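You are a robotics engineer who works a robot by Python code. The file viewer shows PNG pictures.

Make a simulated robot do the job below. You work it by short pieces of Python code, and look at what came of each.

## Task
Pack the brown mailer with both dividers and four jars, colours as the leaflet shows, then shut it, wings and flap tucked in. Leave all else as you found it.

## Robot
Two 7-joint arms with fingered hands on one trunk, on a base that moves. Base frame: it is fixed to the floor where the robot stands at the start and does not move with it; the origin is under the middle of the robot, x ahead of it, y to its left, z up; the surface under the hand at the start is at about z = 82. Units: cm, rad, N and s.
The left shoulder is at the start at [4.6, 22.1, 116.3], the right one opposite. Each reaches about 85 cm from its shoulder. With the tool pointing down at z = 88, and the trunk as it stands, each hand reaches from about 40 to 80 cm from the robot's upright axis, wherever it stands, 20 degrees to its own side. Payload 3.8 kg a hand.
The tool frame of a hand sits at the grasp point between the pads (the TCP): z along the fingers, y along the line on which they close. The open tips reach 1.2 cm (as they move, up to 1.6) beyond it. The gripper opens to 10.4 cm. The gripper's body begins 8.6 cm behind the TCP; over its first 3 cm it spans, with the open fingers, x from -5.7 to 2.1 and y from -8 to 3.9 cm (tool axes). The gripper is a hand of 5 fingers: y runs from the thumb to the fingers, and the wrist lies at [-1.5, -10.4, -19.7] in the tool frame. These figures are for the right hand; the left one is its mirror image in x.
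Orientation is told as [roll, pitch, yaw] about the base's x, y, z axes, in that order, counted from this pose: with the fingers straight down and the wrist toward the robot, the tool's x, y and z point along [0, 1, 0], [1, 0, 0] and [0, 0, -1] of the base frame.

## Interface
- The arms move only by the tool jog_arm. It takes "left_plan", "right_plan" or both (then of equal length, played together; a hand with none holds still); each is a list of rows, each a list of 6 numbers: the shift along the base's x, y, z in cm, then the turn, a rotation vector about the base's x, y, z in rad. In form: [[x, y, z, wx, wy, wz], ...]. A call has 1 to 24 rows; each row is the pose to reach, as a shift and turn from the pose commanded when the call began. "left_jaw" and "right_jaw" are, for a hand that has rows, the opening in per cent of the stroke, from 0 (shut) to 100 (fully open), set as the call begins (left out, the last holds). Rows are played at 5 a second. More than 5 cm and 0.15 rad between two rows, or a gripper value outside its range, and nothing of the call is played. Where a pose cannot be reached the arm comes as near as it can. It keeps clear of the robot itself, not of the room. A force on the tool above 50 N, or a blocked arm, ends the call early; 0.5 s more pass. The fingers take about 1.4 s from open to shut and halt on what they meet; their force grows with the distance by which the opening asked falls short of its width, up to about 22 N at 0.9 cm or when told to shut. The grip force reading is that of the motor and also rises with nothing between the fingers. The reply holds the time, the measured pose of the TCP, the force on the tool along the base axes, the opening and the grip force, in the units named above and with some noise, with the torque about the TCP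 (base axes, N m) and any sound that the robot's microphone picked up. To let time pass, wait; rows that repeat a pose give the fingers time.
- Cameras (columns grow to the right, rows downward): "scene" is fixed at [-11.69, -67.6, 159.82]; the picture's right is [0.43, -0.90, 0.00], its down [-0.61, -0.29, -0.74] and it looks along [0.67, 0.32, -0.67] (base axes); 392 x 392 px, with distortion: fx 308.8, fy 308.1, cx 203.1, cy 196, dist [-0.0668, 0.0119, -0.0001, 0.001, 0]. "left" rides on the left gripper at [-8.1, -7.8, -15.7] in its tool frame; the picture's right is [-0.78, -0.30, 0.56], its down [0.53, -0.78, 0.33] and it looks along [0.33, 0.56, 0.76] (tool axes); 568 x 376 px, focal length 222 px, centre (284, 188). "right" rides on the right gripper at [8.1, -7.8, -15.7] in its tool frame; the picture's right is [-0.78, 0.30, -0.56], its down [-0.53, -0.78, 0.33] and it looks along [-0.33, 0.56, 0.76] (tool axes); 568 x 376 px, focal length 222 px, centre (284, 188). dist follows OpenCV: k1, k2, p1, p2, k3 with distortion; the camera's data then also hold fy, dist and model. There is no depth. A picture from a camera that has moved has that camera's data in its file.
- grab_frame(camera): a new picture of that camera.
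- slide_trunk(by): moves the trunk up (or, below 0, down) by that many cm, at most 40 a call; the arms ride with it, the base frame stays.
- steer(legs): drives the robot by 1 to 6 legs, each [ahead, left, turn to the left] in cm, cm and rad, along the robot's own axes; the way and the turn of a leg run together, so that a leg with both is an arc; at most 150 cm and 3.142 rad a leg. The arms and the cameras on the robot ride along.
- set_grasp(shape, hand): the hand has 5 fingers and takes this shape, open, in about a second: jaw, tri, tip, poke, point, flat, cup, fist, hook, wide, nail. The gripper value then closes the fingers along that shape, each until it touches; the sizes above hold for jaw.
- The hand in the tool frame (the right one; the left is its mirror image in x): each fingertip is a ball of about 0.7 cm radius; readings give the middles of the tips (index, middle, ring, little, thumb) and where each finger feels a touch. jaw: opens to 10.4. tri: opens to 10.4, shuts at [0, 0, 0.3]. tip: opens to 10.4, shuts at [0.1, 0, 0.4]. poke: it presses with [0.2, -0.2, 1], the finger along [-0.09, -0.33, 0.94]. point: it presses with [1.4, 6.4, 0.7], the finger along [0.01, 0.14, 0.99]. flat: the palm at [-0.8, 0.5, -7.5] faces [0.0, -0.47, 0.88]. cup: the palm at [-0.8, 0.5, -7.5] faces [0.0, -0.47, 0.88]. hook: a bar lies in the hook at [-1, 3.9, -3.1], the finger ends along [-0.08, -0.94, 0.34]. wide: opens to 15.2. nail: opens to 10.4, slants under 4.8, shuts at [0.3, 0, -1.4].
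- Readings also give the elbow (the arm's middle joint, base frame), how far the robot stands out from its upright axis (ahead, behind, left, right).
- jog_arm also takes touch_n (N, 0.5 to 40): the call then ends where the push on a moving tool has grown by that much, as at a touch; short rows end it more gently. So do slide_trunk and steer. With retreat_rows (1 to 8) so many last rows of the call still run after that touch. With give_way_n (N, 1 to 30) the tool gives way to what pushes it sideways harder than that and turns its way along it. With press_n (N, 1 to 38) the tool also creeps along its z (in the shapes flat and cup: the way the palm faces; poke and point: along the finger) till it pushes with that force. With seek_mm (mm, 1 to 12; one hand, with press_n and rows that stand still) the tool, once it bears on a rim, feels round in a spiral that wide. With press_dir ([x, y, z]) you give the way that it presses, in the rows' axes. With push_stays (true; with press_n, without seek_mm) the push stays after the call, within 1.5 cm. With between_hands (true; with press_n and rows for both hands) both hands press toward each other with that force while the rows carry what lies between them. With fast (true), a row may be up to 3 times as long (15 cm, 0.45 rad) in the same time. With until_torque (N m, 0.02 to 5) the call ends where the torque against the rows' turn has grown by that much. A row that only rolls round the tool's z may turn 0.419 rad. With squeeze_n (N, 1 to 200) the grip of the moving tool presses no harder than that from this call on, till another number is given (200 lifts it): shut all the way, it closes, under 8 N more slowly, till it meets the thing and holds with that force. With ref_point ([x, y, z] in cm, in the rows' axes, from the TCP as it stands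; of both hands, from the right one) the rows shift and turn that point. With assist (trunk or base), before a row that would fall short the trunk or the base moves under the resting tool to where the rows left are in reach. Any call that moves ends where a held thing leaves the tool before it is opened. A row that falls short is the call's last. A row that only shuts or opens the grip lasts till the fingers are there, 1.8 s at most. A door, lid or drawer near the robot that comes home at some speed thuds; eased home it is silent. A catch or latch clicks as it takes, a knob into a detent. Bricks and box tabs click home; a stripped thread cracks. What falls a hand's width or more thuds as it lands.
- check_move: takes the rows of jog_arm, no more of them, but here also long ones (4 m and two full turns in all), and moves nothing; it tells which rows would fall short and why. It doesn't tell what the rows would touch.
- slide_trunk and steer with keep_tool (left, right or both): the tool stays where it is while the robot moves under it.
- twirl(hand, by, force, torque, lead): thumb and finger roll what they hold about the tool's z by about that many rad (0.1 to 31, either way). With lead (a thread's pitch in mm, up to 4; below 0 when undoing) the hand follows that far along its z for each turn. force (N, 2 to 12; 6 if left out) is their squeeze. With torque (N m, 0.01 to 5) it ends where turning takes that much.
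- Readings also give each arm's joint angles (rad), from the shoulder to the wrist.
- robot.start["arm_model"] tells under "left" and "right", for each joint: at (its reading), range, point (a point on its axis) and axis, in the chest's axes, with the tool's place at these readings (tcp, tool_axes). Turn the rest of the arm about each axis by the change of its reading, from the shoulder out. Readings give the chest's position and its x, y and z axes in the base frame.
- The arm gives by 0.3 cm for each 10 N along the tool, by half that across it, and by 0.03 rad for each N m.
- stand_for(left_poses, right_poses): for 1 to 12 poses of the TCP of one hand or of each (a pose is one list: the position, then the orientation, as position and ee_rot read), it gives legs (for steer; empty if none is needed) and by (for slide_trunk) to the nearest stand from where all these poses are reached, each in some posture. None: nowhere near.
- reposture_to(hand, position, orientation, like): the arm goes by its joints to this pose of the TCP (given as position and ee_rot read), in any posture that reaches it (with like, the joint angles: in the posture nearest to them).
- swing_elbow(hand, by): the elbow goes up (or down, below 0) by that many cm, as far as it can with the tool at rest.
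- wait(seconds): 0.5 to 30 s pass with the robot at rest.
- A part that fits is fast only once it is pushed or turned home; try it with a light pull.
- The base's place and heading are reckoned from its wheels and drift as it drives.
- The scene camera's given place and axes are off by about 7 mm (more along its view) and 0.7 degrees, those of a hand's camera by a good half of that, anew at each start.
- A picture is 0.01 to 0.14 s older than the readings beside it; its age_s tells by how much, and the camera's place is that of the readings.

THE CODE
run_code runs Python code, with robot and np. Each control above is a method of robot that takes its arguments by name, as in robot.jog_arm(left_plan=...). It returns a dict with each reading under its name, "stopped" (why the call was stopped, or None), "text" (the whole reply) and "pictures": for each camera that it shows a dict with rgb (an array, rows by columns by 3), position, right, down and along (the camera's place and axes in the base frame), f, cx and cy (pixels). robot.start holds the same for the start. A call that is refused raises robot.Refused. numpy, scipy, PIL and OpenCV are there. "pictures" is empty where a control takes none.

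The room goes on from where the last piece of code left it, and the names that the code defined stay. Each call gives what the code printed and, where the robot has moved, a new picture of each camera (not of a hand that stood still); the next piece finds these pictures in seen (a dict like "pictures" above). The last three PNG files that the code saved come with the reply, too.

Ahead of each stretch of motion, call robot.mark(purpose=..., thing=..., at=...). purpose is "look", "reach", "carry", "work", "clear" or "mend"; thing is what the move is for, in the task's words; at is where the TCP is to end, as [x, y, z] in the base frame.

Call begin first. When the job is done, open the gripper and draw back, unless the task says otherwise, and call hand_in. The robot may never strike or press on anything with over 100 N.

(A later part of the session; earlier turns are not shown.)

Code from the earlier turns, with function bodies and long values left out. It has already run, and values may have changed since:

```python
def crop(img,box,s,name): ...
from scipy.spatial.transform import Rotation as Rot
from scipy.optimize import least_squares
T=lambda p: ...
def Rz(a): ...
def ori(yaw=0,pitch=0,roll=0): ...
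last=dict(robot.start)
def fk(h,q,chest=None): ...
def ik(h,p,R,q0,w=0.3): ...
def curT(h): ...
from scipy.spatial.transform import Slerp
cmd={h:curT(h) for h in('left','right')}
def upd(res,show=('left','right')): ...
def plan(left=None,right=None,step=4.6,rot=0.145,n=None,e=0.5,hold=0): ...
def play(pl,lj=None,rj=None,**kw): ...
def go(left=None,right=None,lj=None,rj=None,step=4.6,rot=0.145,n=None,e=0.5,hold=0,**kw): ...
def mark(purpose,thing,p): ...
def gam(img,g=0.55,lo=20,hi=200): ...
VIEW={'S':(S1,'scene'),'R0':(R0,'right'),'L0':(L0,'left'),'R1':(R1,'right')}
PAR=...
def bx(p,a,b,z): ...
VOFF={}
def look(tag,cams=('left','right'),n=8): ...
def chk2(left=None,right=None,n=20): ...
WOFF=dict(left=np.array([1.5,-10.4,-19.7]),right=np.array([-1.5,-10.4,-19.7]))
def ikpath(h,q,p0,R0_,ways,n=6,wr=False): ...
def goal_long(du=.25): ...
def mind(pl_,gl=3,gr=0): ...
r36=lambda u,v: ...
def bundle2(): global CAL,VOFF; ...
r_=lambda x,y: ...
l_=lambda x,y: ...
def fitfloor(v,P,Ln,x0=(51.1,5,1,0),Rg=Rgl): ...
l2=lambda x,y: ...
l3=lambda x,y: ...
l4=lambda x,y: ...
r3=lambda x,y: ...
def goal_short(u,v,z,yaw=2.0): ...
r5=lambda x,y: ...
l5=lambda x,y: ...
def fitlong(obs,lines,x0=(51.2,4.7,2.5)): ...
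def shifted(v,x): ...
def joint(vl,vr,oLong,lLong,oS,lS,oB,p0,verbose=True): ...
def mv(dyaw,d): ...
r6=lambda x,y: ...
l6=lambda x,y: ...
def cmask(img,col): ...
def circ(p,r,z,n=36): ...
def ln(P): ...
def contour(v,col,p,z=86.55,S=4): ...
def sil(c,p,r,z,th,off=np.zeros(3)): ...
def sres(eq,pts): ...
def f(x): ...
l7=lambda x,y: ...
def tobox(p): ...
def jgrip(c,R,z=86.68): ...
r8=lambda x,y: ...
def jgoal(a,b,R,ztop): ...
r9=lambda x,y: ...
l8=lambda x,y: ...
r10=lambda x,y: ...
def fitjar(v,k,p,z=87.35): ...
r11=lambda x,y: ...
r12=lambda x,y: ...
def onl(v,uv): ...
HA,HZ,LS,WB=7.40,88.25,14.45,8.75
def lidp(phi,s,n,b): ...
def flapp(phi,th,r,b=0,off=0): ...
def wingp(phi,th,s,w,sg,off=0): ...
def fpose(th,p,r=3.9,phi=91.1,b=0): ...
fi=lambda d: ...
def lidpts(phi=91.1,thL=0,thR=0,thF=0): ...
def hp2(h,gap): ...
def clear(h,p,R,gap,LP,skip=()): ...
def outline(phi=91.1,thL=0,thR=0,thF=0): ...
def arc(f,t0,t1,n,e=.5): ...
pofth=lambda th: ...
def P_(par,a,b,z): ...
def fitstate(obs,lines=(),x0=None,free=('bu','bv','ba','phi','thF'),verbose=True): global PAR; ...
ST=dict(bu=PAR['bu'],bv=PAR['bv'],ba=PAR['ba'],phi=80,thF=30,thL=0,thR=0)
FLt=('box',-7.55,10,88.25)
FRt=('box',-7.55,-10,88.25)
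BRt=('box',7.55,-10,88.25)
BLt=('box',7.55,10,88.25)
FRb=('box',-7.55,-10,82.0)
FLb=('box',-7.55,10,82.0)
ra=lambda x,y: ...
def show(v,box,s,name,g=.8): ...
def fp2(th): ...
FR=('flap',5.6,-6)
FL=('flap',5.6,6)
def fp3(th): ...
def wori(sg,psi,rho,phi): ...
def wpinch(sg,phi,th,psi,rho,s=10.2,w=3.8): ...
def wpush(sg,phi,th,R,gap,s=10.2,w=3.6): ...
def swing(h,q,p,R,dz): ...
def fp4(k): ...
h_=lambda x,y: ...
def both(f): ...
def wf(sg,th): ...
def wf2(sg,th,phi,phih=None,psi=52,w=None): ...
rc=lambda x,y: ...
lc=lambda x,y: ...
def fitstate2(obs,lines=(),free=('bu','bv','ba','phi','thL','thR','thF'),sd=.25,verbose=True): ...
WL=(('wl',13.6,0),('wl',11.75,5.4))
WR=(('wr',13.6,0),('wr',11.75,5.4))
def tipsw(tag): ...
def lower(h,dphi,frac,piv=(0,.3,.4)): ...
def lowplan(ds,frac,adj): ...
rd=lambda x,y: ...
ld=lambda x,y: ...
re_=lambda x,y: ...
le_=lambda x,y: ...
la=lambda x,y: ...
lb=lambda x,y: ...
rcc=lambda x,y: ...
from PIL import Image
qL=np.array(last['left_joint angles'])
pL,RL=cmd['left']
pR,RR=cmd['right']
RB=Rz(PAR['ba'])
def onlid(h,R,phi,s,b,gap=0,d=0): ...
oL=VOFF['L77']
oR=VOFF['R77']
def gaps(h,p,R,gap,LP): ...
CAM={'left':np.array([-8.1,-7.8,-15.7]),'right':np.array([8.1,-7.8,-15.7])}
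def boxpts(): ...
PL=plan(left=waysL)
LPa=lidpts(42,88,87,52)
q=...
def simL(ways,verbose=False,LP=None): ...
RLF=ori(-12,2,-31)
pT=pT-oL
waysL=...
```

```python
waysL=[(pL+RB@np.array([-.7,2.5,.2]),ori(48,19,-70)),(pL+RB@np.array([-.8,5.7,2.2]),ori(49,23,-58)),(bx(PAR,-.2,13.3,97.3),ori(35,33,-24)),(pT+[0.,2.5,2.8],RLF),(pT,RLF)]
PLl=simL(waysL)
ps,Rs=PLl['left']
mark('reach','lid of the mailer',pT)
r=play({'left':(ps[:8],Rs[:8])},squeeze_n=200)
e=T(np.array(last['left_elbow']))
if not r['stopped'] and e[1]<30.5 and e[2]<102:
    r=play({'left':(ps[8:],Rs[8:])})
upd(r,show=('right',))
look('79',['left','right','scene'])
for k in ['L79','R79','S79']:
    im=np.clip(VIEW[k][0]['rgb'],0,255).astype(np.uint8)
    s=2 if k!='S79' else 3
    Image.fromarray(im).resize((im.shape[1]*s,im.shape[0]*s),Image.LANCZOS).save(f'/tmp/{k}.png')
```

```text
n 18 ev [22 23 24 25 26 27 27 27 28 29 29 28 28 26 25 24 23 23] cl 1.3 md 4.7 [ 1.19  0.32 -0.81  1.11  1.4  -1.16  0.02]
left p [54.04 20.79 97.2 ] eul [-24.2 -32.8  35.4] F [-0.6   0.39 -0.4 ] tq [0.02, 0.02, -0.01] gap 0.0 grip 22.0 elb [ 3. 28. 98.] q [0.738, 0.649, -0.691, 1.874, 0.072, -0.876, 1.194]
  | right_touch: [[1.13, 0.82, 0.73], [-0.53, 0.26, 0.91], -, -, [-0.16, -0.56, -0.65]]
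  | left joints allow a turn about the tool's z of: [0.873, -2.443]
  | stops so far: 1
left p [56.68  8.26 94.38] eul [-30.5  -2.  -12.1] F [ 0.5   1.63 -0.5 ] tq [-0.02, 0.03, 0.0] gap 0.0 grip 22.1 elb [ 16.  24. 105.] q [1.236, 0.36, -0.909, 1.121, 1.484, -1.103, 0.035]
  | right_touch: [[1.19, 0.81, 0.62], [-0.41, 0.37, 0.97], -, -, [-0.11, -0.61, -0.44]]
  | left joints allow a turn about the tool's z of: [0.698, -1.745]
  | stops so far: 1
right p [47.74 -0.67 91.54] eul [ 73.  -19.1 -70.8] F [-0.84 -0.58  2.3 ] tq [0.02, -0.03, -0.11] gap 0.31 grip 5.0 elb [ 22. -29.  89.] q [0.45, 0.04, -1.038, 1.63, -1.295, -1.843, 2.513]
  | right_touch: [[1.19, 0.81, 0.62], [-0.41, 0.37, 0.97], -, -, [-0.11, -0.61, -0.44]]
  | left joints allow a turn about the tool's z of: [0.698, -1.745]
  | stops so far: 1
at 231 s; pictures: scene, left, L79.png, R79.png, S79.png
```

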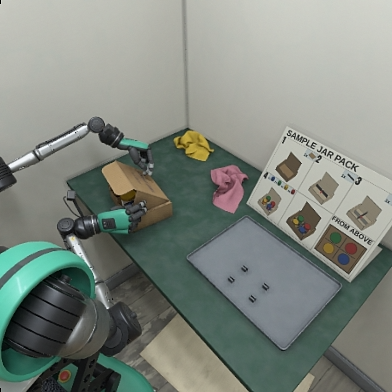

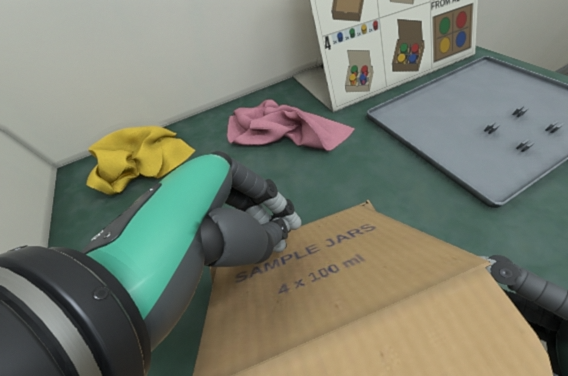

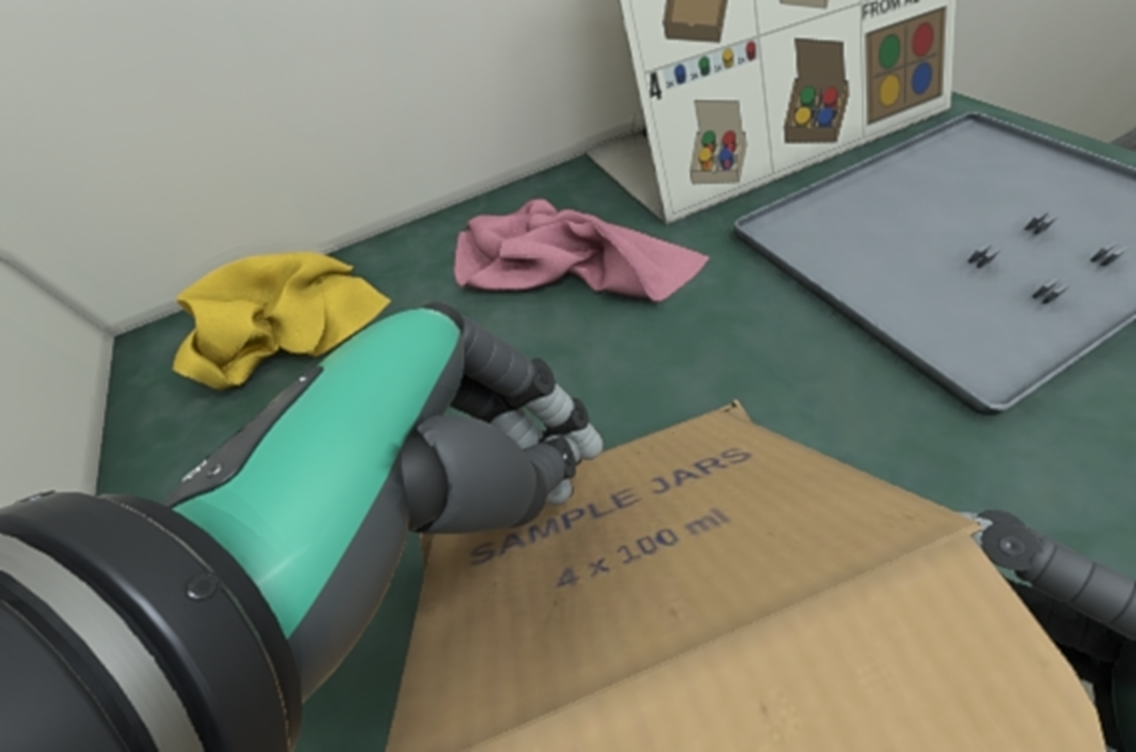

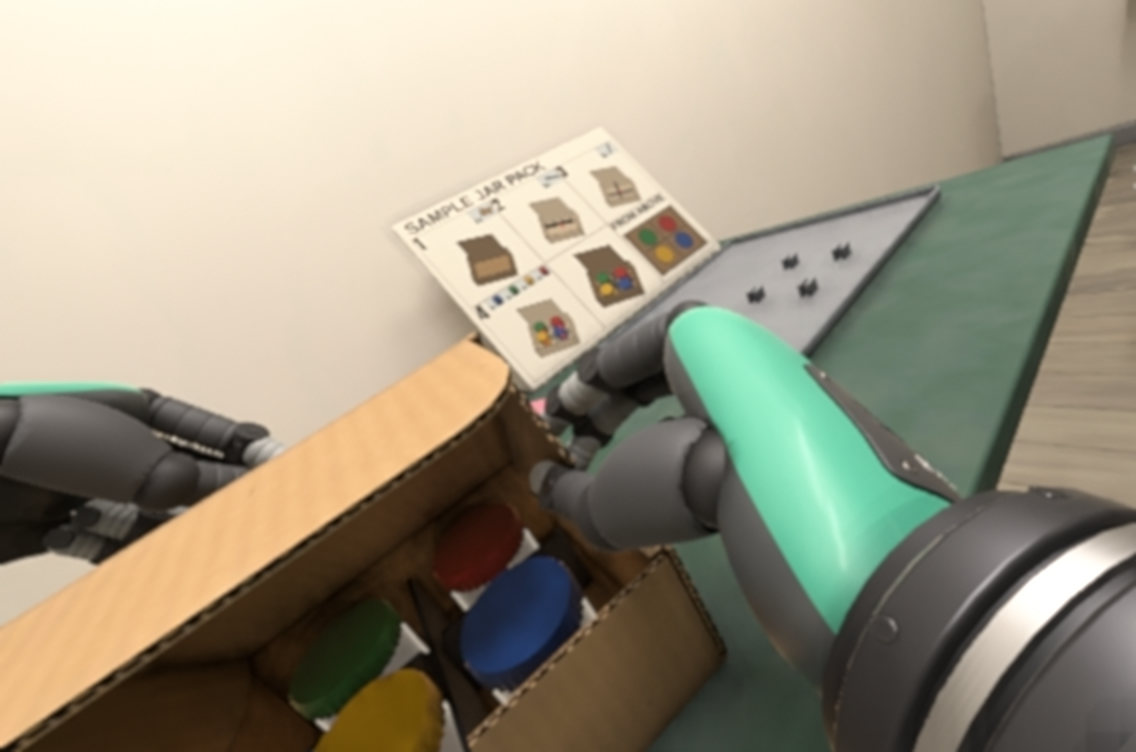

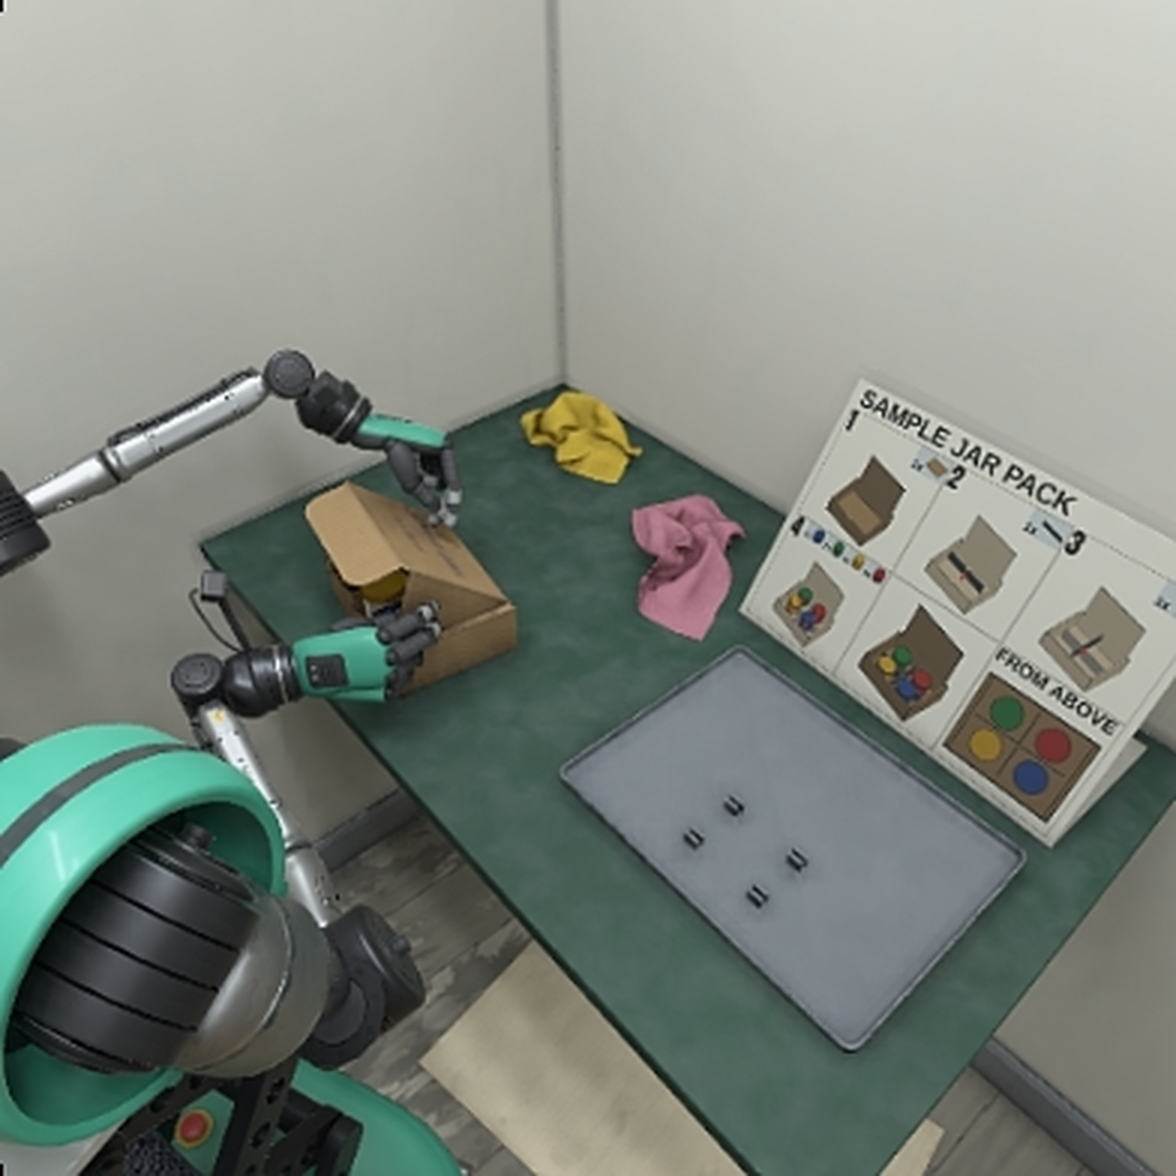

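```python
VOFF['R79']=VOFF['R77'].copy();VOFF.pop('L79',None)
show('L79',np.array([150,170,568,376]),2.6,'/tmp/a.png')
show('R79',np.array([0,150,400,376]),2.8,'/tmp/b.png')
def tolid(p,phi):
    a,b,z=tobox(p);f=np.radians(phi);da=a-HA;dz=z-HZ
    return np.array([-da*np.cos(f)+dz*np.sin(f),-da*np.sin(f)-dz*np.cos(f),b])
def tipsl(h='left',o=0,phi=None):
    pm,Rm=curT(h);ft=np.array(last[h+'_fingertips'])
    for i,n_ in((0,'index'),(1,'middle'),(4,'thumb')): print(h,n_,ft[i],'s,n,b',tolid(pm+o+Rm@ft[i],phi or ST['phi']).round(2),'abz',tobox(pm+o+Rm@ft[i]).round(2))
tipsl()
print(last['left_force'],last.get('left_touch'),last['text'])
```

```text
left index [-0.83  0.58  0.49] s,n,b [ 5.81 -3.04  0.43] abz [ 5.12  0.43 94.4 ]
left middle [ 1.   -0.78 -0.23] s,n,b [ 6.52 -1.93  2.42] abz [ 3.85  2.42 94.04]
left thumb [ 0.02  0.72 -0.11] s,n,b [ 5.74 -3.23  1.46] abz [ 5.3   1.46 94.49]
[1.1, 1.3, -0.5] [[-1.25, 1.09, 1.16], None, None, None, None] clock: 230.8
left_position: [55.38, -14.64, 94.38]
left_ee_rot: [-0.532, -0.035, -0.614]
left_force: [1.1, 1.3, -0.5]
left_wrist_torque: [-0.02, 0.03, 0.0]
left_finger_gap: 0.0
left_grip_force: 22.1
left_shape: tri
left_fingertips: [[-0.83, 0.58, 0.49], [1.0, -0.78, -0.23], [2.45, -0.41, -6.59], [3.7, -0.46, -7.1], [0.02, 0.72, -0.11]]
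left_joint angles: [1.236, 0.36, -0.909, 1.121, 1.484, -1.103, 0.035]
left_elbow: [23.9, 15.64, 105.19]
right_position: [43.65, -19.35, 91.54]
right_ee_rot: [1.274, -0.334, -1.639]
right_force: [-1.0, -0.2, 2.3]
right_wrist_torque: [0.02, -0.03, -0.11]
right_finger_gap: 0.31
right_grip_force: 5.0
right_shape: tri
right_fingertips: [[1.03, 1.22, 0.47], [-0.81, 0.65, 0.32], [-2.47, -0.48, -6.47], [-3.58, -0.59, -6.86], [0.02, -0.88, 0.32]]
right_touch: [[1.19, 0.81, 0.62], [-0.41, 0.37, 0.97], -, -, [-0.11, -0.61, -0.44]]
right_joint angles: [0.45, 0.04, -1.038, 1.63, -1.295, -1.843, 2.513]
right_elbow: [8.47, -35.2, 88.8]
left joints allow a turn about the tool's z of: [0.698, -1.745]
trunk travel left (down, up): [-23.8, 21.8]
robot x, y, heading: [-6.83, -14.46, 0.0]
stands out: [69.4, 38.0, 38.2, 34.4]
chest position: [-6.0, -14.5, 116.72]
chest axes: [[0.9921, 0.0021, -0.1254], [-0.0021, 1.0, 0.0001], [0.1254, 0.0002, 0.9921]]
stops so far: 1
at 231 s; pictures: a.png, b.png
```

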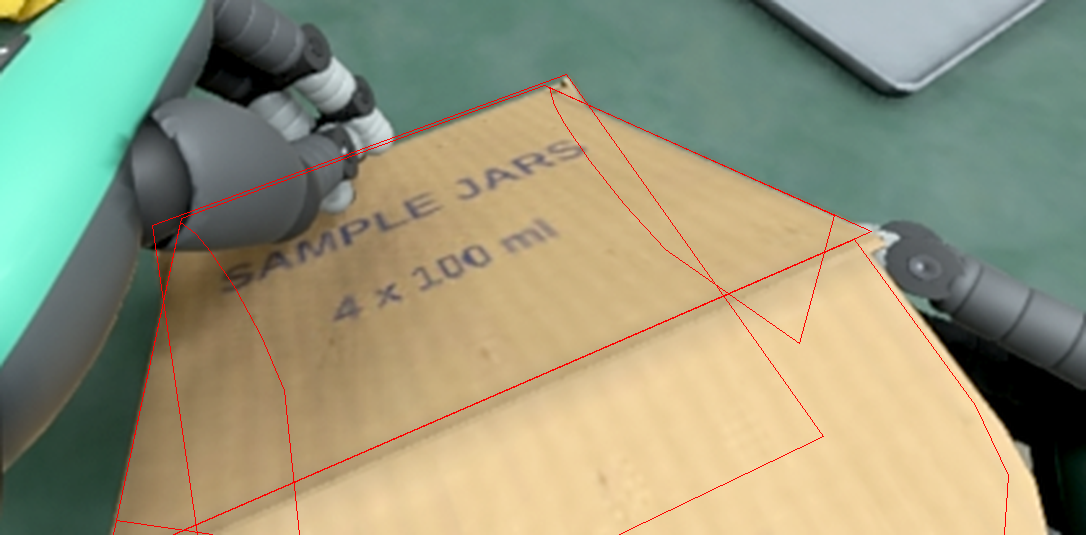

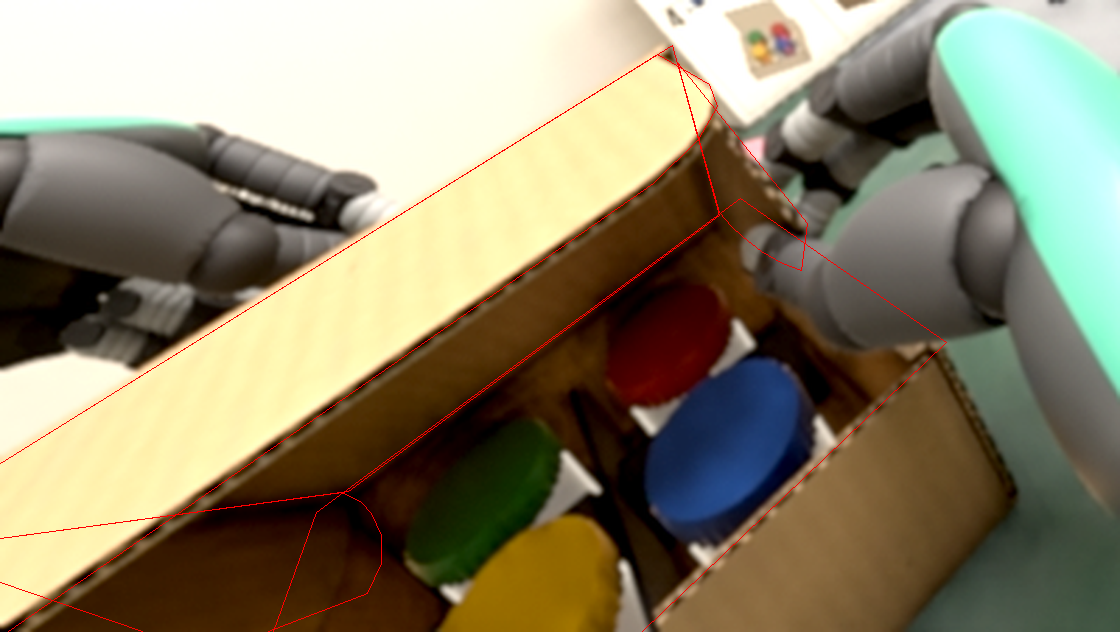

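```python
qL=np.array(last['left_joint angles']);qR=np.array(last['right_joint angles'])
pL,RL=cmd['left'];pR,RR=cmd['right']
MID=np.array(last['left_fingertips'])[1]
S0=6.5
def Lpose(phi,R=None,b=2.4,d=0,mid=None,s0=None):
    R=RL if R is None else R;mid=MID if mid is None else mid
    s=(S0 if s0 is None else s0)-0.87*np.radians(42-phi)
    return lidp(phi,s,-.87-d,b)-R@mid,R
GAPR=6.0
THB=np.array([0,-(GAPR/2+.75),.3])
def Rpose(phi,th,R,r=3.7,b=0,d=0): return flapp(phi,th,r,b,.9+d)-R@THB,R
BOXP=boxpts()
def LPs(phi,th):
    L_=lidpts(phi,88,88,th);L_['box']=BOXP;return L_
print('R axes',RR.T.round(2))
for o in [(0,40,0),(10,40,0),(20,40,0),(30,40,0),(10,35,15),(20,35,15),(20,35,-15),(10,30,0),(20,45,10),(30,35,20)]:
    R=ori(*o);out=[]
    w=[(pR+RB@np.array([-4.5,-.3,.4]),RR),(bx(PAR,-11.5,-6,95),Slerp([0,1],Rot.from_matrix([RR,R]))(.45).as_matrix()),Rpose(33,52,R,d=2),Rpose(31,52,R),Rpose(30,80,R),Rpose(28,108,R),Rpose(17,106,R)]
    q,info=ikpath('right',qR,pR,RR,w)
    for phi,th in((31,52),(30,80),(28,108),(17,106)):
        p,_=Rpose(phi,th,R);out.append((clear('right',p,R,GAPR,LPs(phi,th),skip=('ttip','thumb'))[0],float(mind({'left':([Lpose(phi)[0]],[RL]),'right':([p],[R])},0,GAPR)[0])))
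    print(o,out,q.round(2),fi(info),'cam',tobox(p+R@CAM['right']).round(0),'wr',(p+R@WOFF['right']).round(0))
```

```text
R axes [[ 0.17  0.39  0.9 ]
 [ 0.3  -0.9   0.33]
 [ 0.94  0.22 -0.27]]
(0, 40, 0) [(3.8, 2.0), (2.5, 1.3), (2.2, 0.3), (1.5, 0.9)] [ 0.64 -0.06 -1.06  1.62 -0.91 -1.64  1.25] {'err': 0.0, 'tr': 4.2, 'ev': -22.0, 'ez': 89.0, 'j6': 1.64, 'mg': 0.08} cam [-22.   6.  98.] wr [ 27.   7. 100.]
(10, 40, 0) [(3.6, 1.2), (2.4, 1.1), (2.0, -0.3), (1.4, 0.4)] [ 0.65  0.07 -1.08  1.74 -0.79 -1.51  1.21] {'err': 0.0, 'tr': 4.5, 'ev': -24.0, 'ez': 89.0, 'j6': 1.51, 'mg': 0.08} cam [-23.   3.  98.] wr [ 27.   4. 100.]
(20, 40, 0) [(3.5, 0.8), (2.1, 1.2), (1.7, -0.3), (1.2, 0.5)] [ 0.67  0.19 -1.11  1.84 -0.66 -1.38  1.19] {'err': 0.0, 'tr': 5.0, 'ev': -27.0, 'ez': 89.0, 'j6': 1.38, 'mg': 0.08} cam [-23.   0.  98.] wr [ 28.   1. 100.]
(30, 40, 0) [(3.4, 0.8), (1.8, 1.1), (1.4, -0.4), (1.0, 0.4)] [ 0.72  0.31 -1.13  1.91 -0.52 -1.23  1.19] {'err': 0.0, 'tr': 5.6, 'ev': -29.0, 'ez': 88.0, 'j6': 1.23, 'mg': 0.08} cam [-23.  -2.  98.] wr [ 30.  -1. 100.]
(10, 35, 15) [(3.4, 1.1), (2.2, 0.7), (1.6, -0.5), (1.1, 0.5)] [ 0.64  0.23 -1.04  1.89 -0.57 -1.33  1.34] {'err': 0.0, 'tr': 5.1, 'ev': -29.0, 'ez': 88.0, 'j6': 1.33, 'mg': 0.08} cam [-21.  -1. 101.] wr [ 30.  -0. 100.]
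(20, 35, 15) [(3.2, 0.6), (1.9, 0.5), (1.5, -0.5), (0.9, 0.6)] [ 0.69  0.35 -1.06  1.94 -0.41 -1.17  1.32] {'err': 0.0, 'tr': 5.7, 'ev': -29.0, 'ez': 88.0, 'j6': 1.17, 'mg': 0.08} cam [-21.  -3. 101.] wr [ 32.  -3. 100.]
(20, 35, -15) [(2.9, 0.6), (1.7, 0.7), (1.3, -0.5), (0.7, 0.6)] [ 0.69 -0.01 -1.07  1.66 -0.74 -1.57  0.98] {'err': 0.0, 'tr': 4.9, 'ev': -22.0, 'ez': 89.0, 'j6': 1.57, 'mg': 0.08} cam [-23.   5.  97.] wr [ 28.   7. 101.]
(10, 30, 0) [(2.9, 1.1), (1.8, 0.1), (1.3, -0.4), (0.6, 0.2)] [ 0.66  0.02 -0.99  1.74 -0.63 -1.55  1.11] {'err': 0.0, 'tr': 4.9, 'ev': -23.0, 'ez': 89.0, 'j6': 1.55, 'mg': 0.08} cam [-21.   4. 101.] wr [ 29.   5. 103.]
(20, 45, 10) [(4.0, 1.3), (2.4, 1.3), (1.8, 0.3), (1.5, 0.6)] [ 0.68  0.34 -1.16  1.91 -0.68 -1.22  1.4 ] {'err': 0.0, 'tr': 5.3, 'ev': -29.0, 'ez': 88.0, 'j6': 1.22, 'mg': 0.08} cam [-23.  -3.  98.] wr [29. -2. 98.]
(30, 35, 20) [(3.0, 0.6), (1.6, 0.4), (1.2, -0.6), (0.8, 0.7)] [ 0.78  0.52 -1.11  1.96 -0.22 -0.89  1.38] {'err': 0.0, 'tr': 6.6, 'ev': -29.0, 'ez': 88.0, 'j6': 0.89, 'mg': 0.08} cam [-19.  -7. 101.] wr [ 35.  -6. 100.]
at 231 s; pictures: none, as the robot has not moved
```

```python
def md2(pl,Rl,pr,Rr,gr):
    Pl,rl_,Nl=hp2('left',0);Pr,rr_,Nr=hp2('right',gr)
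    D=np.linalg.norm((pl+Pl@Rl.T)[:,None]-(pr+Pr@Rr.T)[None],axis=2)-rl_[:,None]-rr_[None]
    i,j=np.unravel_index(D.argmin(),D.shape);return round(float(D[i,j]),1),str(Nl[i]),str(Nr[j])
for lo_,bl in [((-12,2,-31),2.4),((-12,2,-31),4.2),((-15,0,-38),3.5),((-12,-3,-36),4.2)]:
  Rl=ori(*lo_)
  q,info=ikpath('left',qL,pL,RL,[Lpose(42,Rl,bl),Lpose(30,Rl,bl),Lpose(15,Rl,bl),Lpose(0,Rl,bl)]);q0,_=ik('left',*Lpose(42,Rl,bl),qL)
  print(lo_,bl,q0.round(2),q.round(2),fi(info))
  for o,g in [((0,45,0),5.5),((0,50,0),5),((-8,45,0),5.5),((0,45,10),5.5),((0,55,0),4.5)]:
    R=ori(*o);out=[];GAPR=g;THB=np.array([0,-(GAPR/2+.75),.3])
    for phi,th in((31,52),(30,80),(28,108),(17,106)):
        p,_=Rpose(phi,th,R,b=-.5);out.append((clear('right',p,R,GAPR,LPs(phi,th),skip=('ttip','thumb'))[0],md2(*Lpose(phi,Rl,bl),p,R,g)))
    print('   ',o,g,out)
```

```text
(-12, 2, -31) 2.4 [ 1.21  0.38 -0.91  1.15  1.49 -1.09  0.04] [ 1.12  0.42 -0.91  1.2   1.48 -1.04  0.  ] {'err': 0.0, 'tr': 0.4, 'ev': 25.0, 'ez': 103.0, 'j6': 1.04, 'mg': 0.76}
    (0, 45, 0) 5.5 [(3.6, (2.9, 'thumb', 'tip')), (2.3, (2.3, 'thumb', 'tip')), (1.9, (1.3, 'thumb', 'tip')), (1.4, (1.3, 'thumb', 'fing'))]
    (0, 50, 0) 5 [(3.6, (3.3, 'thumb', 'tip')), (2.0, (2.8, 'thumb', 'tip')), (1.6, (1.9, 'thumb', 'tip')), (1.2, (2.0, 'thumb', 'fing'))]
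    (-8, 45, 0) 5.5 [(3.7, (3.3, 'thumb', 'tip')), (2.4, (2.8, 'thumb', 'tip')), (2.0, (1.9, 'thumb', 'tip')), (1.5, (1.9, 'thumb', 'fing'))]
    (0, 45, 10) 5.5 [(3.6, (2.9, 'thumb', 'tip')), (2.3, (2.4, 'thumb', 'tip')), (1.8, (1.4, 'thumb', 'tip')), (1.4, (1.5, 'thumb', 'fing'))]
    (0, 55, 0) 4.5 [(3.5, (3.8, 'thumb', 'tip')), (1.7, (3.4, 'thumb', 'tip')), (1.2, (2.5, 'thumb', 'tip')), (0.9, (2.6, 'thumb', 'fing'))]
(-12, 2, -31) 4.2 [ 1.22  0.38 -0.89  1.09  1.51 -1.11 -0.02] [ 1.13  0.42 -0.9   1.15  1.51 -1.06 -0.05] {'err': 0.0, 'tr': 0.5, 'ev': 25.0, 'ez': 103.0, 'j6': 1.06, 'mg': 0.76}
    (0, 45, 0) 5.5 [(3.6, (4.4, 'thumb', 'tip')), (2.3, (3.8, 'thumb', 'tip')), (1.9, (3.0, 'thumb', 'tip')), (1.4, (2.9, 'thumb', 'tip'))]
    (0, 50, 0) 5 [(3.6, (4.9, 'thumb', 'tip')), (2.0, (4.3, 'thumb', 'tip')), (1.6, (3.4, 'thumb', 'tip')), (1.2, (3.4, 'thumb', 'fing'))]
    (-8, 45, 0) 5.5 [(3.7, (4.9, 'thumb', 'tip')), (2.4, (4.3, 'thumb', 'tip')), (2.0, (3.5, 'thumb', 'tip')), (1.5, (3.3, 'thumb', 'tip'))]
    (0, 45, 10) 5.5 [(3.6, (4.4, 'thumb', 'tip')), (2.3, (3.9, 'thumb', 'tip')), (1.8, (3.0, 'thumb', 'tip')), (1.4, (3.0, 'thumb', 'tip'))]
    (0, 55, 0) 4.5 [(3.5, (5.3, 'thumb', 'tip')), (1.7, (4.8, 'thumb', 'tip')), (1.2, (3.9, 'thumb', 'tip')), (0.9, (4.0, 'thumb', 'fing'))]
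(-15, 0, -38) 3.5 [ 1.24  0.3  -0.84  0.93  1.62 -1.2  -0.12] [ 1.15  0.35 -0.85  0.98  1.62 -1.16 -0.16] {'err': 0.0, 'tr': 1.0, 'ev': 24.0, 'ez': 103.0, 'j6': 1.12, 'mg': 0.71}
    (0, 45, 0) 5.5 [(3.6, (4.8, 'thumb', 'tip')), (2.3, (4.0, 'thumb', 'tip')), (1.9, (3.0, 'thumb', 'tip')), (1.4, (2.7, 'thumb', 'tip'))]
    (0, 50, 0) 5 [(3.6, (5.3, 'thumb', 'tip')), (2.0, (4.5, 'thumb', 'tip')), (1.6, (3.5, 'thumb', 'tip')), (1.2, (3.4, 'thumb', 'tip'))]
    (-8, 45, 0) 5.5 [(3.7, (5.3, 'thumb', 'tip')), (2.4, (4.4, 'thumb', 'tip')), (2.0, (3.4, 'thumb', 'tip')), (1.5, (3.1, 'thumb', 'tip'))]
    (0, 45, 10) 5.5 [(3.6, (4.9, 'thumb', 'tip')), (2.3, (4.1, 'thumb', 'tip')), (1.8, (3.1, 'thumb', 'tip')), (1.4, (2.8, 'thumb', 'tip'))]
    (0, 55, 0) 4.5 [(3.5, (5.8, 'thumb', 'tip')), (1.7, (5.1, 'thumb', 'tip')), (1.2, (4.0, 'thumb', 'tip')), (0.9, (4.0, 'thumb', 'tip'))]
(-12, -3, -36) 4.2 [ 1.26  0.32 -0.88  0.94  1.57 -1.2  -0.03] [ 1.17  0.36 -0.89  1.    1.57 -1.15 -0.06] {'err': 0.0, 'tr': 0.8, 'ev': 24.0, 'ez': 104.0, 'j6': 1.12, 'mg': 0.72}
    (0, 45, 0) 5.5 [(3.6, (5.1, 'thumb', 'tip')), (2.3, (4.3, 'thumb', 'tip')), (1.9, (3.4, 'thumb', 'tip')), (1.4, (3.2, 'thumb', 'tip'))]
    (0, 50, 0) 5 [(3.6, (5.6, 'thumb', 'tip')), (2.0, (4.9, 'thumb', 'tip')), (1.6, (3.9, 'thumb', 'tip')), (1.2, (3.8, 'thumb', 'tip'))]
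    (-8, 45, 0) 5.5 [(3.7, (5.6, 'thumb', 'tip')), (2.4, (4.8, 'thumb', 'tip')), (2.0, (3.9, 'thumb', 'tip')), (1.5, (3.6, 'thumb', 'tip'))]
    (0, 45, 10) 5.5 [(3.6, (5.2, 'thumb', 'tip')), (2.3, (4.4, 'thumb', 'tip')), (1.8, (3.5, 'thumb', 'tip')), (1.4, (3.3, 'thumb', 'tip'))]
    (0, 55, 0) 4.5 [(3.5, (6.1, 'thumb', 'tip')), (1.7, (5.4, 'thumb', 'tip')), (1.2, (4.4, 'thumb', 'tip')), (0.9, (4.4, 'thumb', 'tip'))]
at 231 s; pictures: none, as the robot has not moved
```

```python
BL=3.5
pc,_=Lpose(42,RL,BL,d=-.1)
mark('reach','lid of the mailer',pc)
r=go(left=[(pc,RL)],n=3,hold=1)
tipsl()
GAPR=5.4;THB=np.array([0,-(GAPR/2+.75),.3])
RRF=ori(0,47,0)
sl=Slerp([0,1],Rot.from_matrix([RR,RRF]))
pw=pR+RB@np.array([-6.2,-.3,1.0])
Rw=sl(.1).as_matrix()
ps=np.array([pR,pR,pR+(pw-pR)*.2,pR+(pw-pR)*.6,pw]);Rs=[RR,RR,RR,sl(.04).as_matrix(),Rw]
q=qR
for p,R in zip(ps,Rs):
    q,err=ik('right',p,R,q);print(tobox(p).round(1),clear('right',p+oR,R,GAPR,LPs(42,52)),q.round(2),round(err,2),(p+R@WOFF['right']).round(0))
```

```text
left p [56.14  9.35 93.54] eul [-31.1  -1.8 -12. ] F [ 1.   -0.55  1.8 ] tq [0.04, 0.02, -0.01] gap 0.0 grip 5.1 elb [ 15.  24. 105.] q [1.216, 0.377, -0.897, 1.115, 1.499, -1.108, 0.005]
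  | right_touch: [[1.22, 0.81, 0.57], [-0.41, 0.2, 1.0], -, -, [-0.06, -0.72, -0.45]]
  | left joints allow a turn about the tool's z of: [0.698, -1.745]
  | stops so far: 1
left index [-0.94  0.85  0.34] s,n,b [ 5.72 -2.27  1.38] abz [ 4.67  1.38 93.76]
left middle [ 1.   -0.66 -0.04] s,n,b [ 6.29 -0.78  3.29] abz [ 3.25  3.29 93.04]
left thumb [-0.11  0.54  0.02] s,n,b [ 5.81 -1.96  2.27] abz [ 4.4   2.27 93.6 ]
[-2.6 -9.1 91.4] (1.4, 'thumb', 'box') [ 0.45  0.04 -1.04  1.62 -1.3  -1.85  2.52] 0.0 [26.  4. 92.]
[-2.6 -9.1 91.4] (1.4, 'thumb', 'box') [ 0.45  0.04 -1.04  1.62 -1.3  -1.85  2.52] 0.0 [26.  4. 92.]
[-3.8 -9.2 91.6] (1.3, 'thumb', 'box') [ 0.44  0.03 -1.06  1.64 -1.32 -1.87  2.51] 0.0 [25.  4. 92.]
[-6.3 -9.3 92. ] (1.3, 'ttip', 'box') [ 0.42  0.03 -1.1   1.68 -1.35 -1.9   2.44] 0.0 [22.  4. 93.]
[-8.8 -9.4 92.4] (2.8, 'ttip', 'box') [ 0.4   0.02 -1.15  1.72 -1.39 -1.93  2.34] 0.0 [20.  4. 93.]
at 232 s; pictures: scene, left
```

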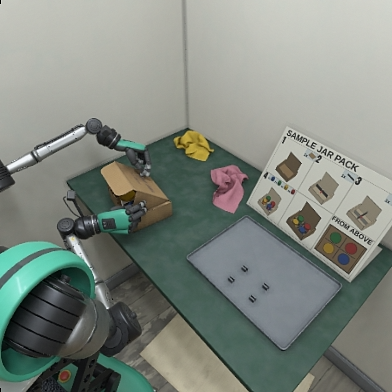

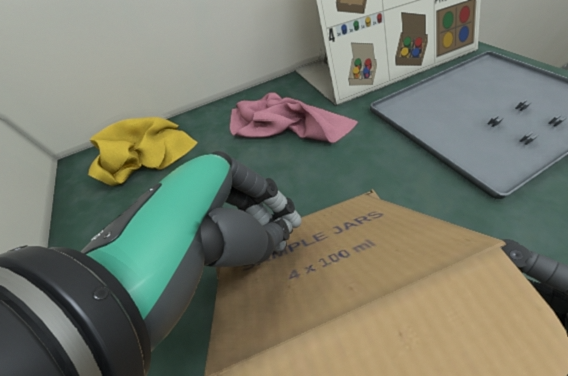

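```python
print(last['left_touch'] if 'left_touch' in last['text'] else 'no touch line', [l for l in last['text'].split('\n') if 'touch' in l or 'force' in l])
pL,RL=cmd['left'];qL=np.array(last['left_joint angles'])
MID=np.array(last['left_fingertips'])[1];S0=6.3;BL=3.3
RRF=ori(4,47,0)
sl=Slerp([0,1],Rot.from_matrix([RR,RRF]))
pF,_=Rpose(33,52,RRF,b=-.5,d=1.6)
waysR=[(pR+RB@np.array([-3,-.3,.4]),Rz(3)@sl(.02).as_matrix()),(pR+RB@np.array([-7,-.3,1.5]),Rz(9)@sl(.15).as_matrix()),(bx(PAR,-11.5,-6.5,97),Rz(12)@sl(.55).as_matrix()),(pF+RB@np.array([-1.5,-1,1.2]),Rz(3)@sl(.9).as_matrix()),(pF,RRF)]
PLr=plan(right=waysR);ps,Rs=PLr['right'];n=len(ps);print(n)
phis=np.interp(np.arange(n),[0,3,n-4],[39,39,33])
q=qR
for p,R,ph in zip(ps,Rs,phis):
    q,err=ik('right',p,R,q);print(round(ph),tobox(p).round(1),clear('right',p,R,GAPR,LPs(ph,52)),clear('right',p,R,GAPR,LPs(ph+8,52)),md2(*Lpose(ph,RL,BL),p,R,GAPR),q.round(2),round(err,2),(p+R@WOFF['right']).round(0),T(fk('right',q)[2][3]).round(0))
print(chk2(right=waysR))
```

```text
no touch line ['left_force: [0.7, -0.9, 1.8]', 'left_grip_force: 5.1', 'right_force: [-0.3, 0.5, 2.2]', 'right_grip_force: 4.8', 'right_touch: [[1.22, 0.81, 0.57], [-0.41, 0.2, 1.0], -, -, [-0.06, -0.72, -0.45]]']
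12
39 [-4.7 -9.3 91.7] (1.5, 'thumb', 'box') (1.5, 'thumb', 'box') (11.3, 'ttip', 'ttip') [ 0.42  0.06 -1.08  1.69 -1.32 -1.85  2.49] 0.0 [24.  3. 92.] [ 21. -30.  89.]
39 [-6.9 -9.5 92.1] (1.8, 'ttip', 'box') (1.8, 'tip', 'wr') (13.2, 'ttip', 'ttip') [ 0.4   0.09 -1.13  1.76 -1.33 -1.85  2.42] 0.0 [21.  2. 93.] [ 21. -31.  88.]
39 [-9.  -9.5 92.6] (2.6, 'tip', 'wr') (2.6, 'tip', 'wr') (15.1, 'ttip', 'tip') [ 0.38  0.13 -1.19  1.85 -1.34 -1.83  2.32] 0.0 [19.  0. 93.] [ 21. -32.  88.]
39 [-10.   -9.2  93.4] (1.5, 'tip', 'flap') (2.6, 'tip', 'flap') (15.2, 'ttip', 'tip') [ 0.39  0.17 -1.22  1.92 -1.33 -1.8   2.19] 0.0 [18. -1. 94.] [ 21. -33.  88.]
38 [-10.6  -8.5  94.4] (0.5, 'tip', 'flap') (0.8, 'tip', 'flap') (14.8, 'thumb', 'tip') [ 0.41  0.19 -1.24  1.97 -1.3  -1.77  2.04] 0.0 [18. -1. 96.] [ 22. -33.  89.]
37 [-11.1  -7.7  95.6] (0.9, 'tip', 'flap') (-0.4, 'tip', 'flap') (13.9, 'thumb', 'tip') [ 0.45  0.2  -1.25  2.02 -1.26 -1.74  1.87] 0.0 [18. -2. 97.] [ 23. -33.  89.]
35 [-11.5  -6.7  96.8] (2.2, 'tip', 'flap') (0.4, 'tip', 'flap') (12.9, 'thumb', 'tip') [ 0.49  0.19 -1.25  2.06 -1.19 -1.71  1.7 ] 0.0 [18. -2. 99.] [ 24. -33.  89.]
34 [-11.2  -5.1  98.4] (2.7, 'ttip', 'flap') (2.4, 'tip', 'flap') (10.3, 'cam', 'fing') [ 0.54  0.13 -1.23  2.04 -1.13 -1.72  1.51] 0.0 [ 18.  -0. 102.] [ 25. -30.  90.]
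33 [-10.1  -3.1 100.1] (2.9, 'ttip', 'flap') (2.4, 'ttip', 'flap') (7.0, 'cam', 'fing') [ 0.62  0.06 -1.18  1.98 -1.06 -1.73  1.34] 0.0 [ 20.   2. 104.] [ 26. -28.  91.]
33 [ -8.9  -1.5 101.1] (3.2, 'ttip', 'flap') (1.7, 'ttip', 'flap') (4.6, 'cam', 'fing') [ 0.68  0.01 -1.15  1.92 -1.   -1.73  1.22] 0.0 [ 21.   4. 106.] [ 27. -26.  92.]
33 [ -7.9  -0.6 100.9] (2.7, 'ttip', 'flap') (0.9, 'ttip', 'flap') (3.5, 'cam', 'fing') [ 0.71 -0.02 -1.13  1.86 -0.96 -1.72  1.14] 0.0 [ 23.   5. 106.] [ 27. -25.  93.]
33 [ -7.   0. 100.] (1.6, 'ttip', 'flap') (-0.3, 'ttip', 'flap') (3.5, 'cam', 'fing') [ 0.73 -0.03 -1.12  1.81 -0.93 -1.71  1.11] 0.0 [ 24.   6. 106.] [ 27. -24.  93.]
every row is in reach
at 232 s; pictures: scene
```

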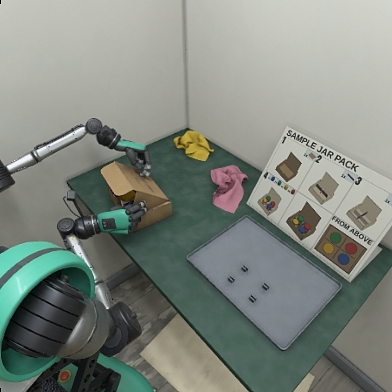

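```python
waysR=[(pR+RB@np.array([-3,-.3,.4]),Rz(3)@sl(.02).as_matrix()),(pR+RB@np.array([-8.2,-.6,1.4]),Rz(10)@sl(.13).as_matrix()),(bx(PAR,-13.3,-7,97),Rz(15)@sl(.52).as_matrix()),(pF+RB@np.array([-2,-1.2,1.2]),Rz(5)@sl(.9).as_matrix()),(pF,RRF)]
PLr=plan(right=waysR);psR,RsR=PLr['right']
pr_=np.array([pR,pR,pR+(psR[0]-pR)*.3,psR[0],psR[1]]);Rr_=[RR,RR,RR,RsR[0],RsR[1]]
pl_=np.array([Lpose(f,RL,BL)[0] for f in(39.5,38,37.5,37.5,37.5)])
mark('clear','right wing of the lid',pr_[-1])
r=play({'left':(pl_,[RL]*5),'right':(pr_,Rr_)},rj=52,squeeze_n=200)
tipsl(phi=37.5)
look('80',['left','right','scene'])
def sav(tag,cs='LR'):
    for c in cs:
        k=c+tag;im=np.clip(VIEW[k][0]['rgb'],0,255).astype(np.uint8);s=2 if c!='S' else 3
        Image.fromarray(im).resize((im.shape[1]*s,im.shape[0]*s),Image.LANCZOS).save(f'/tmp/{k}.png')
sav('80')
```

```text
left p [56.03  9.36 93.34] eul [-31.1  -1.9 -12. ] F [ 1.1  -1.05  4.1 ] tq [0.01, -0.01, 0.02] gap 0.0 grip 5.0 elb [ 15.  24. 105.] q [1.208, 0.384, -0.895, 1.127, 1.497, -1.105, 0.007]
right p [43.39 -0.49 91.6 ] eul [ 71.2 -21.4 -64.6] F [ 0.21 -1.   -0.1 ] tq [-0.03, 0.03, 0.02] gap 5.22 grip 0.1 elb [ 21. -31.  88.] q [0.384, 0.091, -1.124, 1.766, -1.335, -1.843, 2.426]
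  | left joints allow a turn about the tool's z of: [0.698, -1.745]
  | right joints allow a turn about the tool's z of: [0.873, -6.283]
  | stops so far: 1
left index [-0.96  0.75  0.36] s,n,b [ 5.57 -2.41  1.35] abz [ 4.45  1.35 93.55]
left middle [ 1.03 -0.55 -0.21] s,n,b [ 6.17 -1.22  3.4 ] abz [ 3.25  3.4  92.97]
left thumb [-0.11  0.54  0.02] s,n,b [ 5.61 -2.18  2.26] abz [ 4.28  2.26 93.4 ]
at 234 s; pictures: scene, right, L80.png, R80.png
```

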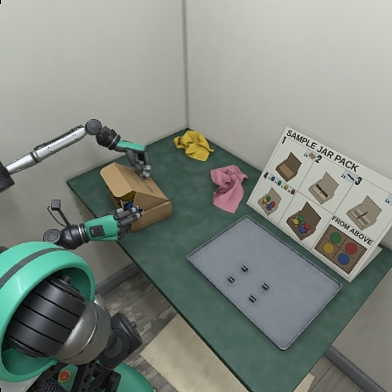

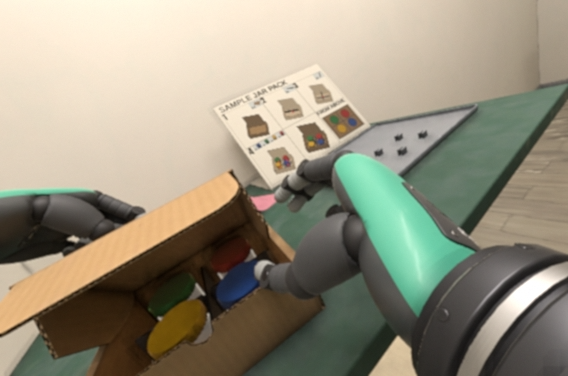

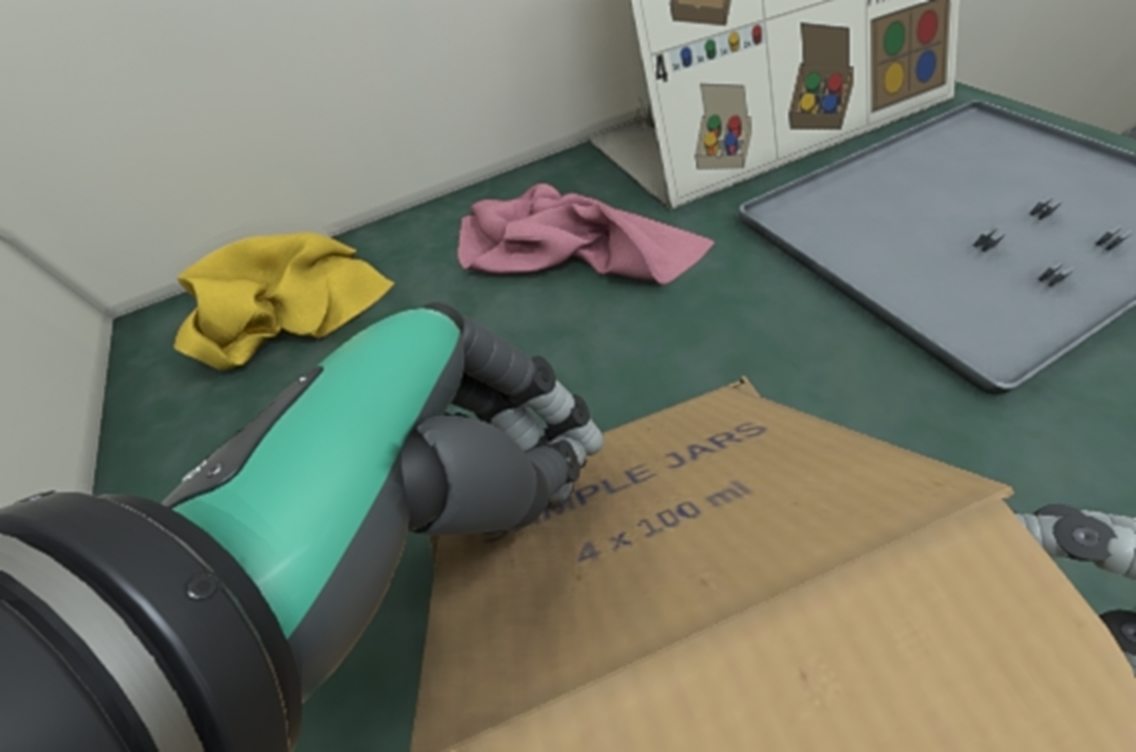

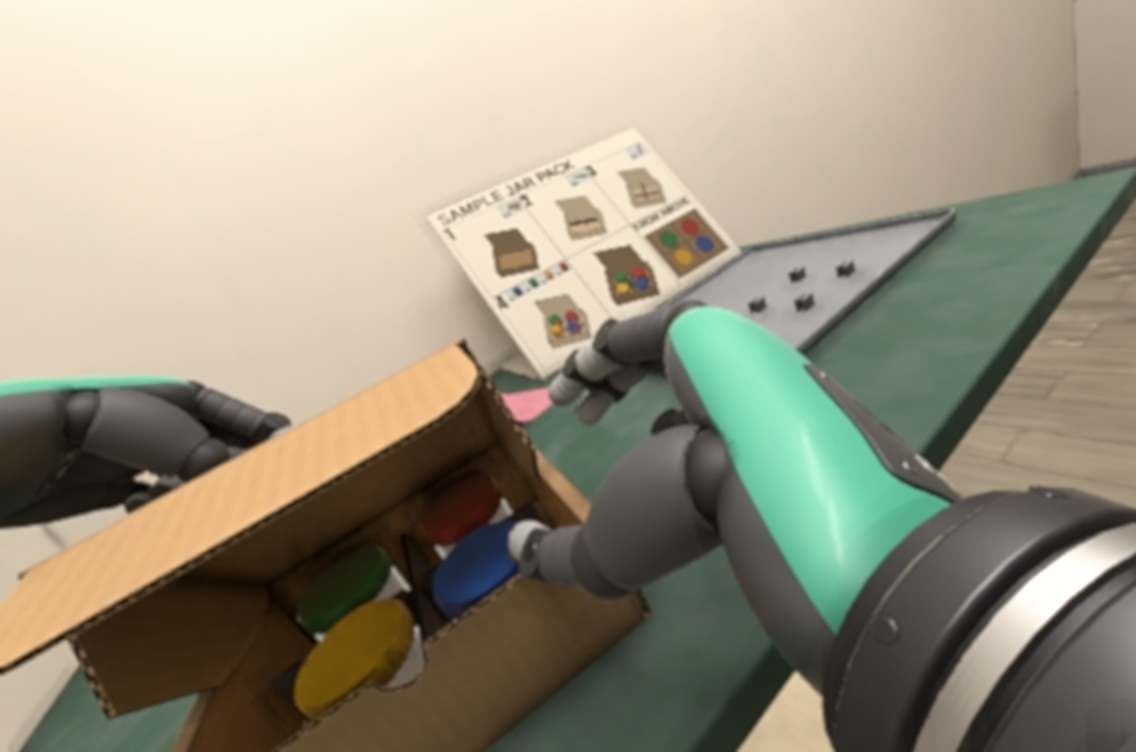

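```python
ST['phi']=41;ST['thL']=88;VOFF['R80']=VOFF['R77'].copy()
show('R80',np.array([0,160,340,376]),3.4,'/tmp/a.png',g=.7)
show('L80',np.array([190,170,568,376]),3,'/tmp/b.png')
crop(gam(VIEW['R80'][0]['rgb'],.7),np.array([0,160,340,376]),3.4,'/tmp/c.png')
print(FLt,FRt,BLt,BRt,FLb,FRb,FL,FR,WL,WR,[l for l in last['text'].split('\n') if 'touch' in l],last['right_fingertips'])
```

```text
('box', -7.55, 10, 88.25) ('box', -7.55, -10, 88.25) ('box', 7.55, 10, 88.25) ('box', 7.55, -10, 88.25) ('box', -7.55, 10, 82.0) ('box', -7.55, -10, 82.0) ('flap', 5.6, 6) ('flap', 5.6, -6) (('wl', 13.6, 0), ('wl', 11.75, 5.4)) (('wr', 13.6, 0), ('wr', 11.75, 5.4)) [] [[0.89, 3.38, 0.36], [-0.86, 3.35, 0.4], [-2.5, -0.61, -5.8], [-3.61, -0.72, -6.38], [-0.12, -3.54, 0.36]]
at 234 s; pictures: a.png, b.png, c.png
```

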